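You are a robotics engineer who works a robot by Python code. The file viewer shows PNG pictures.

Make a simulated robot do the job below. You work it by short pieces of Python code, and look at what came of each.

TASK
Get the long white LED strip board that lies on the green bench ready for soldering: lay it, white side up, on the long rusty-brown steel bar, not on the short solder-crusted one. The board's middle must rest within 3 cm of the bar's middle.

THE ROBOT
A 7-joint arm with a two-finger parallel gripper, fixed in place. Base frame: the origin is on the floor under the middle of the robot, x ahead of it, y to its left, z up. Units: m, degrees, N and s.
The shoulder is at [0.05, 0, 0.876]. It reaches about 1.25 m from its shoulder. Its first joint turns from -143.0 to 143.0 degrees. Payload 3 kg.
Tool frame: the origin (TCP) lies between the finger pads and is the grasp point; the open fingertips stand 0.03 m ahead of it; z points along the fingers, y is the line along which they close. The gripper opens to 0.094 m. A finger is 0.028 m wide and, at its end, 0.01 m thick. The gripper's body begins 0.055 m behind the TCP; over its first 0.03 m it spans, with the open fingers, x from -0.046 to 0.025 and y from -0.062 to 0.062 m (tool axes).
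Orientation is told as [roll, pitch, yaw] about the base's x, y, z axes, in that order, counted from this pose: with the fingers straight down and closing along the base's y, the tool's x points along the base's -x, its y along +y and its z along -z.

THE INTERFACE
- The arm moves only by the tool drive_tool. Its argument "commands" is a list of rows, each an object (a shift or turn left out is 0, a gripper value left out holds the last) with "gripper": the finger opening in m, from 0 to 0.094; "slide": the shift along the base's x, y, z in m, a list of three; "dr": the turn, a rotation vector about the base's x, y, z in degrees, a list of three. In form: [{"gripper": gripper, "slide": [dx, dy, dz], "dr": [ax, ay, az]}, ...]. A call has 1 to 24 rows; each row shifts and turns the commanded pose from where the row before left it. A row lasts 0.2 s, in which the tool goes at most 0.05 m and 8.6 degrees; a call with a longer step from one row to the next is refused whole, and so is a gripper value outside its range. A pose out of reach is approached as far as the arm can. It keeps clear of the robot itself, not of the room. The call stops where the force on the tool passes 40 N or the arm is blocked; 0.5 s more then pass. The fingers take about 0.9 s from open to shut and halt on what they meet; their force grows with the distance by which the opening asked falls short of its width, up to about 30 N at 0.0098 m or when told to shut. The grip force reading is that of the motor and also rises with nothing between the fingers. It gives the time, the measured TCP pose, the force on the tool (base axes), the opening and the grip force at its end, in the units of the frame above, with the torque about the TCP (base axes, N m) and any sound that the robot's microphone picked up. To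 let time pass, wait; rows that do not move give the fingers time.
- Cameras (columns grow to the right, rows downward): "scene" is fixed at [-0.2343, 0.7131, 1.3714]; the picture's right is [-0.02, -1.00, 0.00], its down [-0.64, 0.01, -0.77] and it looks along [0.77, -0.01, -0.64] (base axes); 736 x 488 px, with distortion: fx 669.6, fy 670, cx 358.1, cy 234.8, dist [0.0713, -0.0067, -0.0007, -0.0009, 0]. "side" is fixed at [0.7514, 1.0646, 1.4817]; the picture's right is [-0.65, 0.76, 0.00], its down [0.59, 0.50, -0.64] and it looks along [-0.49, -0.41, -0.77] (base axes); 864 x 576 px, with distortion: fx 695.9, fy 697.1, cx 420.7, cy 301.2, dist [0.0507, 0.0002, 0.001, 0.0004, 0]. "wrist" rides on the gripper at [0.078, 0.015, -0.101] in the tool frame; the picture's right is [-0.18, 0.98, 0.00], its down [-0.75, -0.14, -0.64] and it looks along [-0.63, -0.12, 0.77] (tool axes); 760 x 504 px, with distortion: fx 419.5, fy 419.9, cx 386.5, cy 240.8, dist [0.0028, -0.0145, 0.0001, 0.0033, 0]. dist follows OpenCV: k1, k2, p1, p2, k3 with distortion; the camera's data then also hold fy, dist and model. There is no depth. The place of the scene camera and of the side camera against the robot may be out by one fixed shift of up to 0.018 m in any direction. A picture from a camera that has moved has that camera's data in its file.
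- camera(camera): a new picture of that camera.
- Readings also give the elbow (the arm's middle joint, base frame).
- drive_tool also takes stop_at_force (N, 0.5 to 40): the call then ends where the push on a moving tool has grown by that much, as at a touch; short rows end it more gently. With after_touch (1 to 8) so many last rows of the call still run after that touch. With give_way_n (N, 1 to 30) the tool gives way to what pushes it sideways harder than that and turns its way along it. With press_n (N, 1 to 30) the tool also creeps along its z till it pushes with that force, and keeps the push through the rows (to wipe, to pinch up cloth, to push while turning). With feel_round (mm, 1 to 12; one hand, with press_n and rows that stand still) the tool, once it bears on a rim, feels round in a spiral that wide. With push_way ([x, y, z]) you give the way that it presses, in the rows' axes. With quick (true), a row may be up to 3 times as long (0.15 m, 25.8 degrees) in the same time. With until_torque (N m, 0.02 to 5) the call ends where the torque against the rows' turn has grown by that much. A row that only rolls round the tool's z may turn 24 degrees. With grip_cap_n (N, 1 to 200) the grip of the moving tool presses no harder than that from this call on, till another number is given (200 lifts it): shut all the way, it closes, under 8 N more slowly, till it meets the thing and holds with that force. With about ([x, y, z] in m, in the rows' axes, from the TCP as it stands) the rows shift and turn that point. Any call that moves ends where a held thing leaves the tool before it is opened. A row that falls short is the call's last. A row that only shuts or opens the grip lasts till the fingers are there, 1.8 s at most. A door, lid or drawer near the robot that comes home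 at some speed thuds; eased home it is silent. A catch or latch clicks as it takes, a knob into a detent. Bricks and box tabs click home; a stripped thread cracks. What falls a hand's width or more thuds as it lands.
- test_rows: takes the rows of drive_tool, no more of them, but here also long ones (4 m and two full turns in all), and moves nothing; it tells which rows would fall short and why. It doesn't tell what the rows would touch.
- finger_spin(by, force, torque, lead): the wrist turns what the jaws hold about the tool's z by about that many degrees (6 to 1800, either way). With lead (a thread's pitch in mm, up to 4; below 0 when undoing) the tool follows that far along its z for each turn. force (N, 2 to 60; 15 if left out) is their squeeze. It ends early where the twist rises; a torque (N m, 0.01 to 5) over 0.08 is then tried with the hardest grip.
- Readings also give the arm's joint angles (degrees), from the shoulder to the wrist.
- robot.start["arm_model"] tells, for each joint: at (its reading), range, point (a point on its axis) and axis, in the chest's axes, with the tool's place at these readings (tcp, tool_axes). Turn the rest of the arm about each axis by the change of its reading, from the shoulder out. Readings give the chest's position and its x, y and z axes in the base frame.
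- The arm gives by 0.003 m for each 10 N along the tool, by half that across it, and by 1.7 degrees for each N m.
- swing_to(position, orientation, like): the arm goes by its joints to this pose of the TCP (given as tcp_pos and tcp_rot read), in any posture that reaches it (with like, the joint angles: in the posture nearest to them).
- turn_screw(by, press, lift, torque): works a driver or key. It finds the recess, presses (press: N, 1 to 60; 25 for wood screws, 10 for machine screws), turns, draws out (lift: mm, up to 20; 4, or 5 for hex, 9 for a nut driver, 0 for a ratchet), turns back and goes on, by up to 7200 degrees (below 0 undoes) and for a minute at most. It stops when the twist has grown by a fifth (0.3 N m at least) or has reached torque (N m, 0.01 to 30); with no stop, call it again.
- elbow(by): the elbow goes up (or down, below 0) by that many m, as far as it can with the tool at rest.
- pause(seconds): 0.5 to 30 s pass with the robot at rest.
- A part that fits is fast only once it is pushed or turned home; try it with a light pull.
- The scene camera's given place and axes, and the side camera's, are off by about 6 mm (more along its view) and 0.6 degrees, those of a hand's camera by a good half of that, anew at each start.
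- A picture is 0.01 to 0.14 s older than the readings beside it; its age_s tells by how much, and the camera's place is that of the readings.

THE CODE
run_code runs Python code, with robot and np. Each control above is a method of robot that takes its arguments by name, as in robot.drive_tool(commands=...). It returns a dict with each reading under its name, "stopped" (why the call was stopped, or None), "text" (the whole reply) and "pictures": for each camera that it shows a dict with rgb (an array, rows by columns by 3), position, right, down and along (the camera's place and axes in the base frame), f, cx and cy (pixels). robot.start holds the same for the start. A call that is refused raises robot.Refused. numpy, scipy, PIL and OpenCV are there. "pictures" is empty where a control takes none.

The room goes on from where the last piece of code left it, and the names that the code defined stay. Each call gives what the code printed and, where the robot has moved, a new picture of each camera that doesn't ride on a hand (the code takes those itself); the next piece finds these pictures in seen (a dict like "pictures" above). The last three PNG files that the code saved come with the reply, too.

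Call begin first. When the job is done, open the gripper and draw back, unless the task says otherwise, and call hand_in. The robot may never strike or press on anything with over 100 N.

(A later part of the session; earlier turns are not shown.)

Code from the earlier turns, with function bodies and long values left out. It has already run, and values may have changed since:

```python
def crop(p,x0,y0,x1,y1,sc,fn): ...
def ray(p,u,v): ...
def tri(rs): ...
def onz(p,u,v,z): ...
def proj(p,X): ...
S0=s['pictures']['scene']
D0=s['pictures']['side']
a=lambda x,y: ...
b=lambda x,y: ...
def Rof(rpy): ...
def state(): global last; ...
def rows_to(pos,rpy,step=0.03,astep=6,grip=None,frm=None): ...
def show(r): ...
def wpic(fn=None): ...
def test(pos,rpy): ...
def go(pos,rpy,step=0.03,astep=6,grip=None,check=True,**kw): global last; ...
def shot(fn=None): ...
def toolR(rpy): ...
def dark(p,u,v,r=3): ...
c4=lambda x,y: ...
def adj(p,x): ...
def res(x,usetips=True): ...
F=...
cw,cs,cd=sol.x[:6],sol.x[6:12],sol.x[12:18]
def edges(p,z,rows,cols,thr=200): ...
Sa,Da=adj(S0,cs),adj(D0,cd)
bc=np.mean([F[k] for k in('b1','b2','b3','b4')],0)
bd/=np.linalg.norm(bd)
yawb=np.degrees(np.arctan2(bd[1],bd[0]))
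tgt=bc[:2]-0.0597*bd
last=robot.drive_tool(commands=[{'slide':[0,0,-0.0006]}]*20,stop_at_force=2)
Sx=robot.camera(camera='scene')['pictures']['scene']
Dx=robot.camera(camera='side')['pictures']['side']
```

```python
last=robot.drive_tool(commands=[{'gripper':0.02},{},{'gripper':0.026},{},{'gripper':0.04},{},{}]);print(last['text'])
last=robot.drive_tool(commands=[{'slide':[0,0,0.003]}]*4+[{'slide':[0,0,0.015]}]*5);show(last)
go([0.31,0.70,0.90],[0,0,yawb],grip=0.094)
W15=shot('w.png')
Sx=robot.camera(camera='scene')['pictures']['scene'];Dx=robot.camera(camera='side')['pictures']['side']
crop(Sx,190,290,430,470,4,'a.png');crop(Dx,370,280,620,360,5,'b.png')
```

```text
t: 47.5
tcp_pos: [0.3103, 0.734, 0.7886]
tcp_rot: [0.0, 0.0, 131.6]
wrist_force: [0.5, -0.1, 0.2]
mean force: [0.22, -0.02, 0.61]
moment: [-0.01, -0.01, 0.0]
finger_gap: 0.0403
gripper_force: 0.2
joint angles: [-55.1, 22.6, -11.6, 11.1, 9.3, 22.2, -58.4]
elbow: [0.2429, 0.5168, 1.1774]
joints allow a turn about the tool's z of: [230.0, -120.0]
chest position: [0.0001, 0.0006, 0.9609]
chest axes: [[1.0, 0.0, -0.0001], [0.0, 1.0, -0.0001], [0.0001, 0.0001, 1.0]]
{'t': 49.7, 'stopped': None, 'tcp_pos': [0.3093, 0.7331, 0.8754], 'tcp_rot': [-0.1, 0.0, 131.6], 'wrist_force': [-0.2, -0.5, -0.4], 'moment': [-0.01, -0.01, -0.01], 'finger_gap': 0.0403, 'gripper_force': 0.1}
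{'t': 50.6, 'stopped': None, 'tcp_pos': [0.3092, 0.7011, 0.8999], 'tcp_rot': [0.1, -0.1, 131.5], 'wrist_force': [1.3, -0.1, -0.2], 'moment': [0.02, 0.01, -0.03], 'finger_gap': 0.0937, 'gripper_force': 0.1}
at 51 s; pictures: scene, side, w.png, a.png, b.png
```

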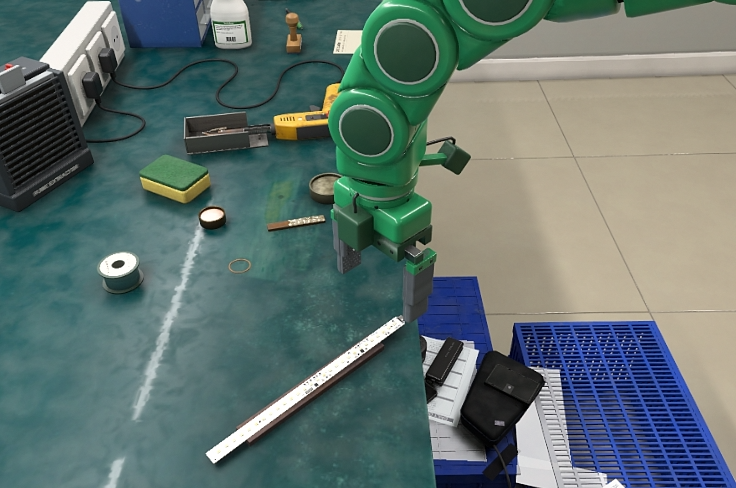

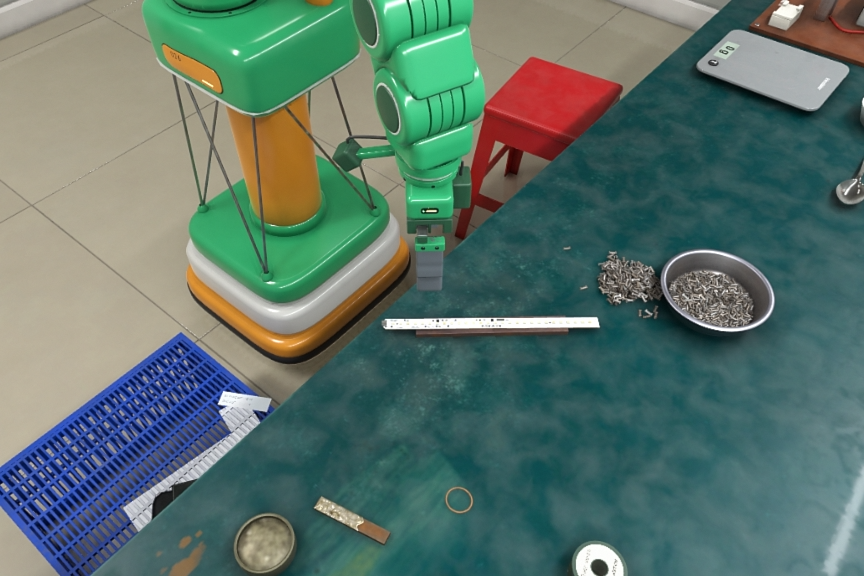

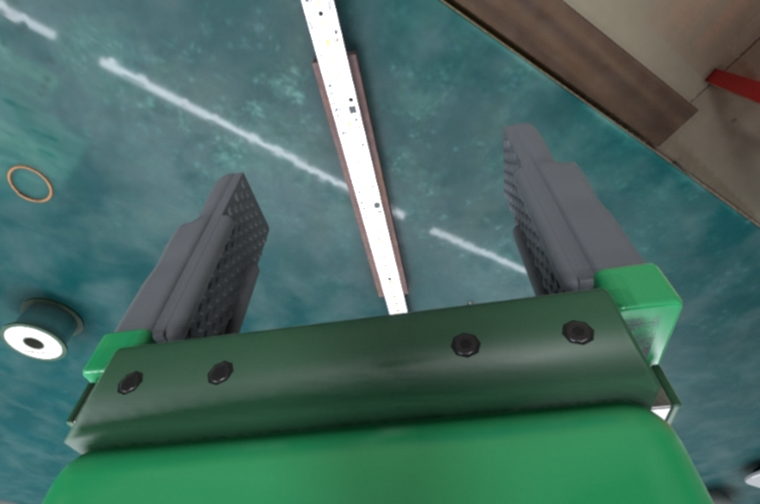

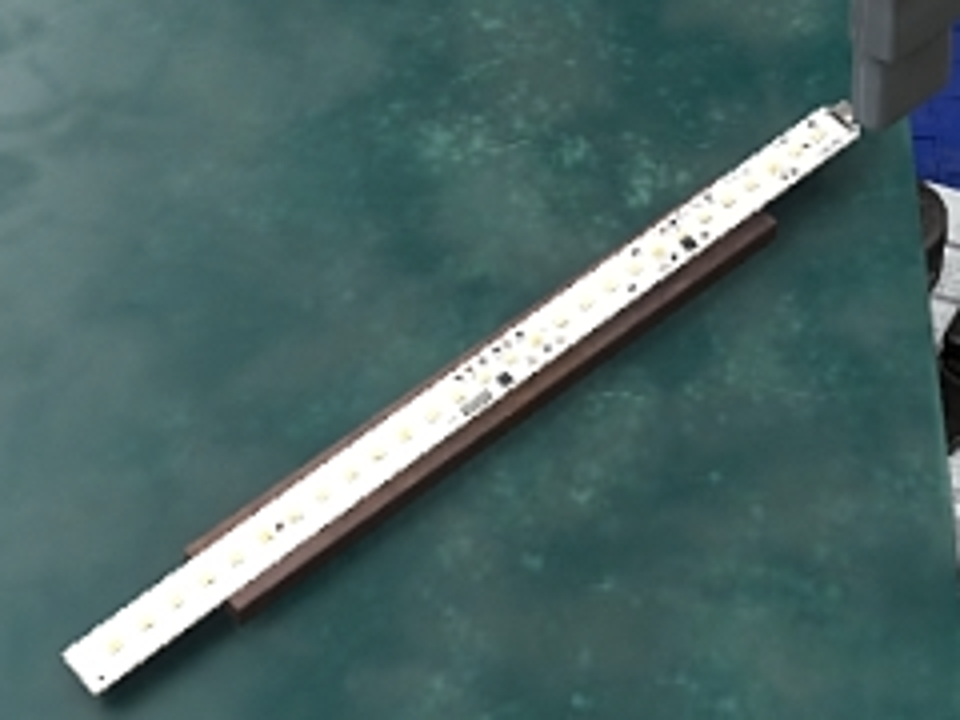

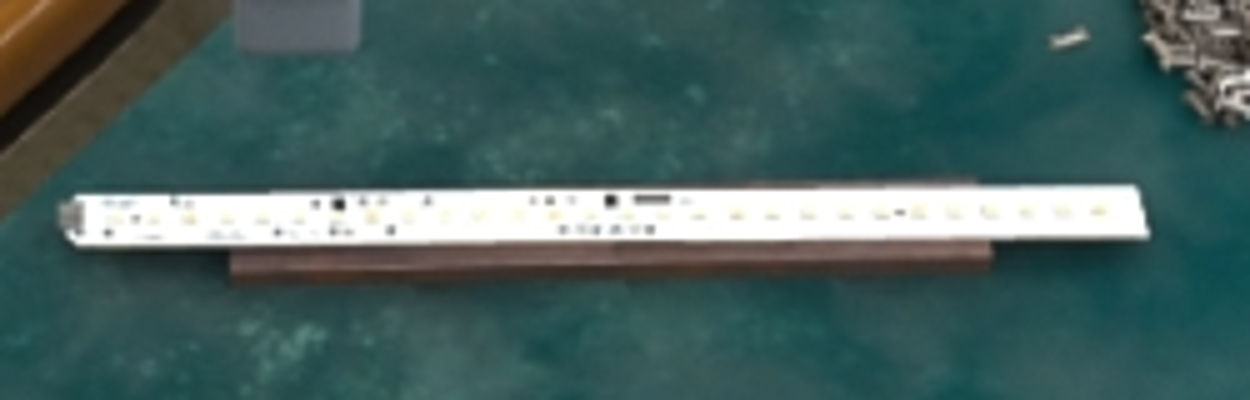

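```python
go([0.50,0.52,0.97],[0,0,91])
last=robot.pause(seconds=2)
d=lambda x,y:(370+x/5-.5,280+y/5-.5);e=lambda x,y:(190+x/4-.5,290+y/4-.5)
E1=tri([ray(Sa,*e(80,675)),ray(Da,*d(1143,212))])[0];E2=tri([ray(Sa,*e(848,114)),ray(Da,*d(62,219))])[0]
print(E1,E2,'strip mid',(E1+E2)/2,'bar mid',bc,'offset',np.linalg.norm(((E1+E2)/2-bc)[:2]))
```

```text
{'t': 53.6, 'stopped': None, 'tcp_pos': [0.5008, 0.521, 0.9702], 'tcp_rot': [0.2, -0.4, 90.7], 'wrist_force': [0.8, 0.6, 0.6], 'moment': [0.02, -0.02, 0.0], 'finger_gap': 0.0937, 'gripper_force': 0.0}
[0.1769 0.8853 0.7585] [0.366  0.6713 0.765 ] strip mid [0.2715 0.7783 0.7618] bar mid [0.2712 0.7795 0.7576] offset 0.0012346632709625772
at 56 s; pictures: scene, side
```

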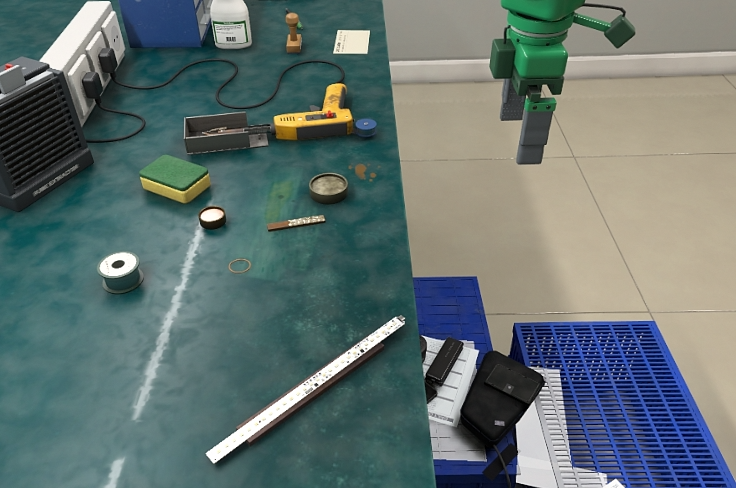

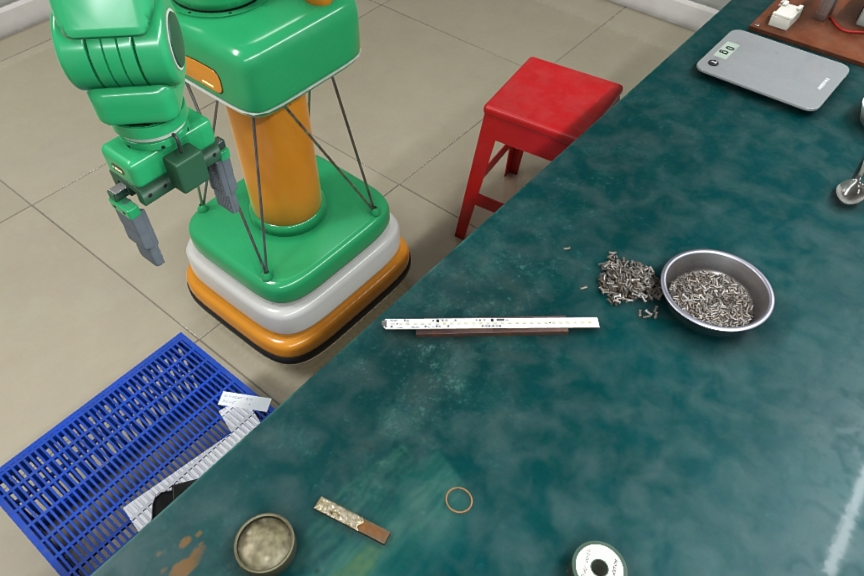

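Request:
hand_in()

```text
Handed in.
```

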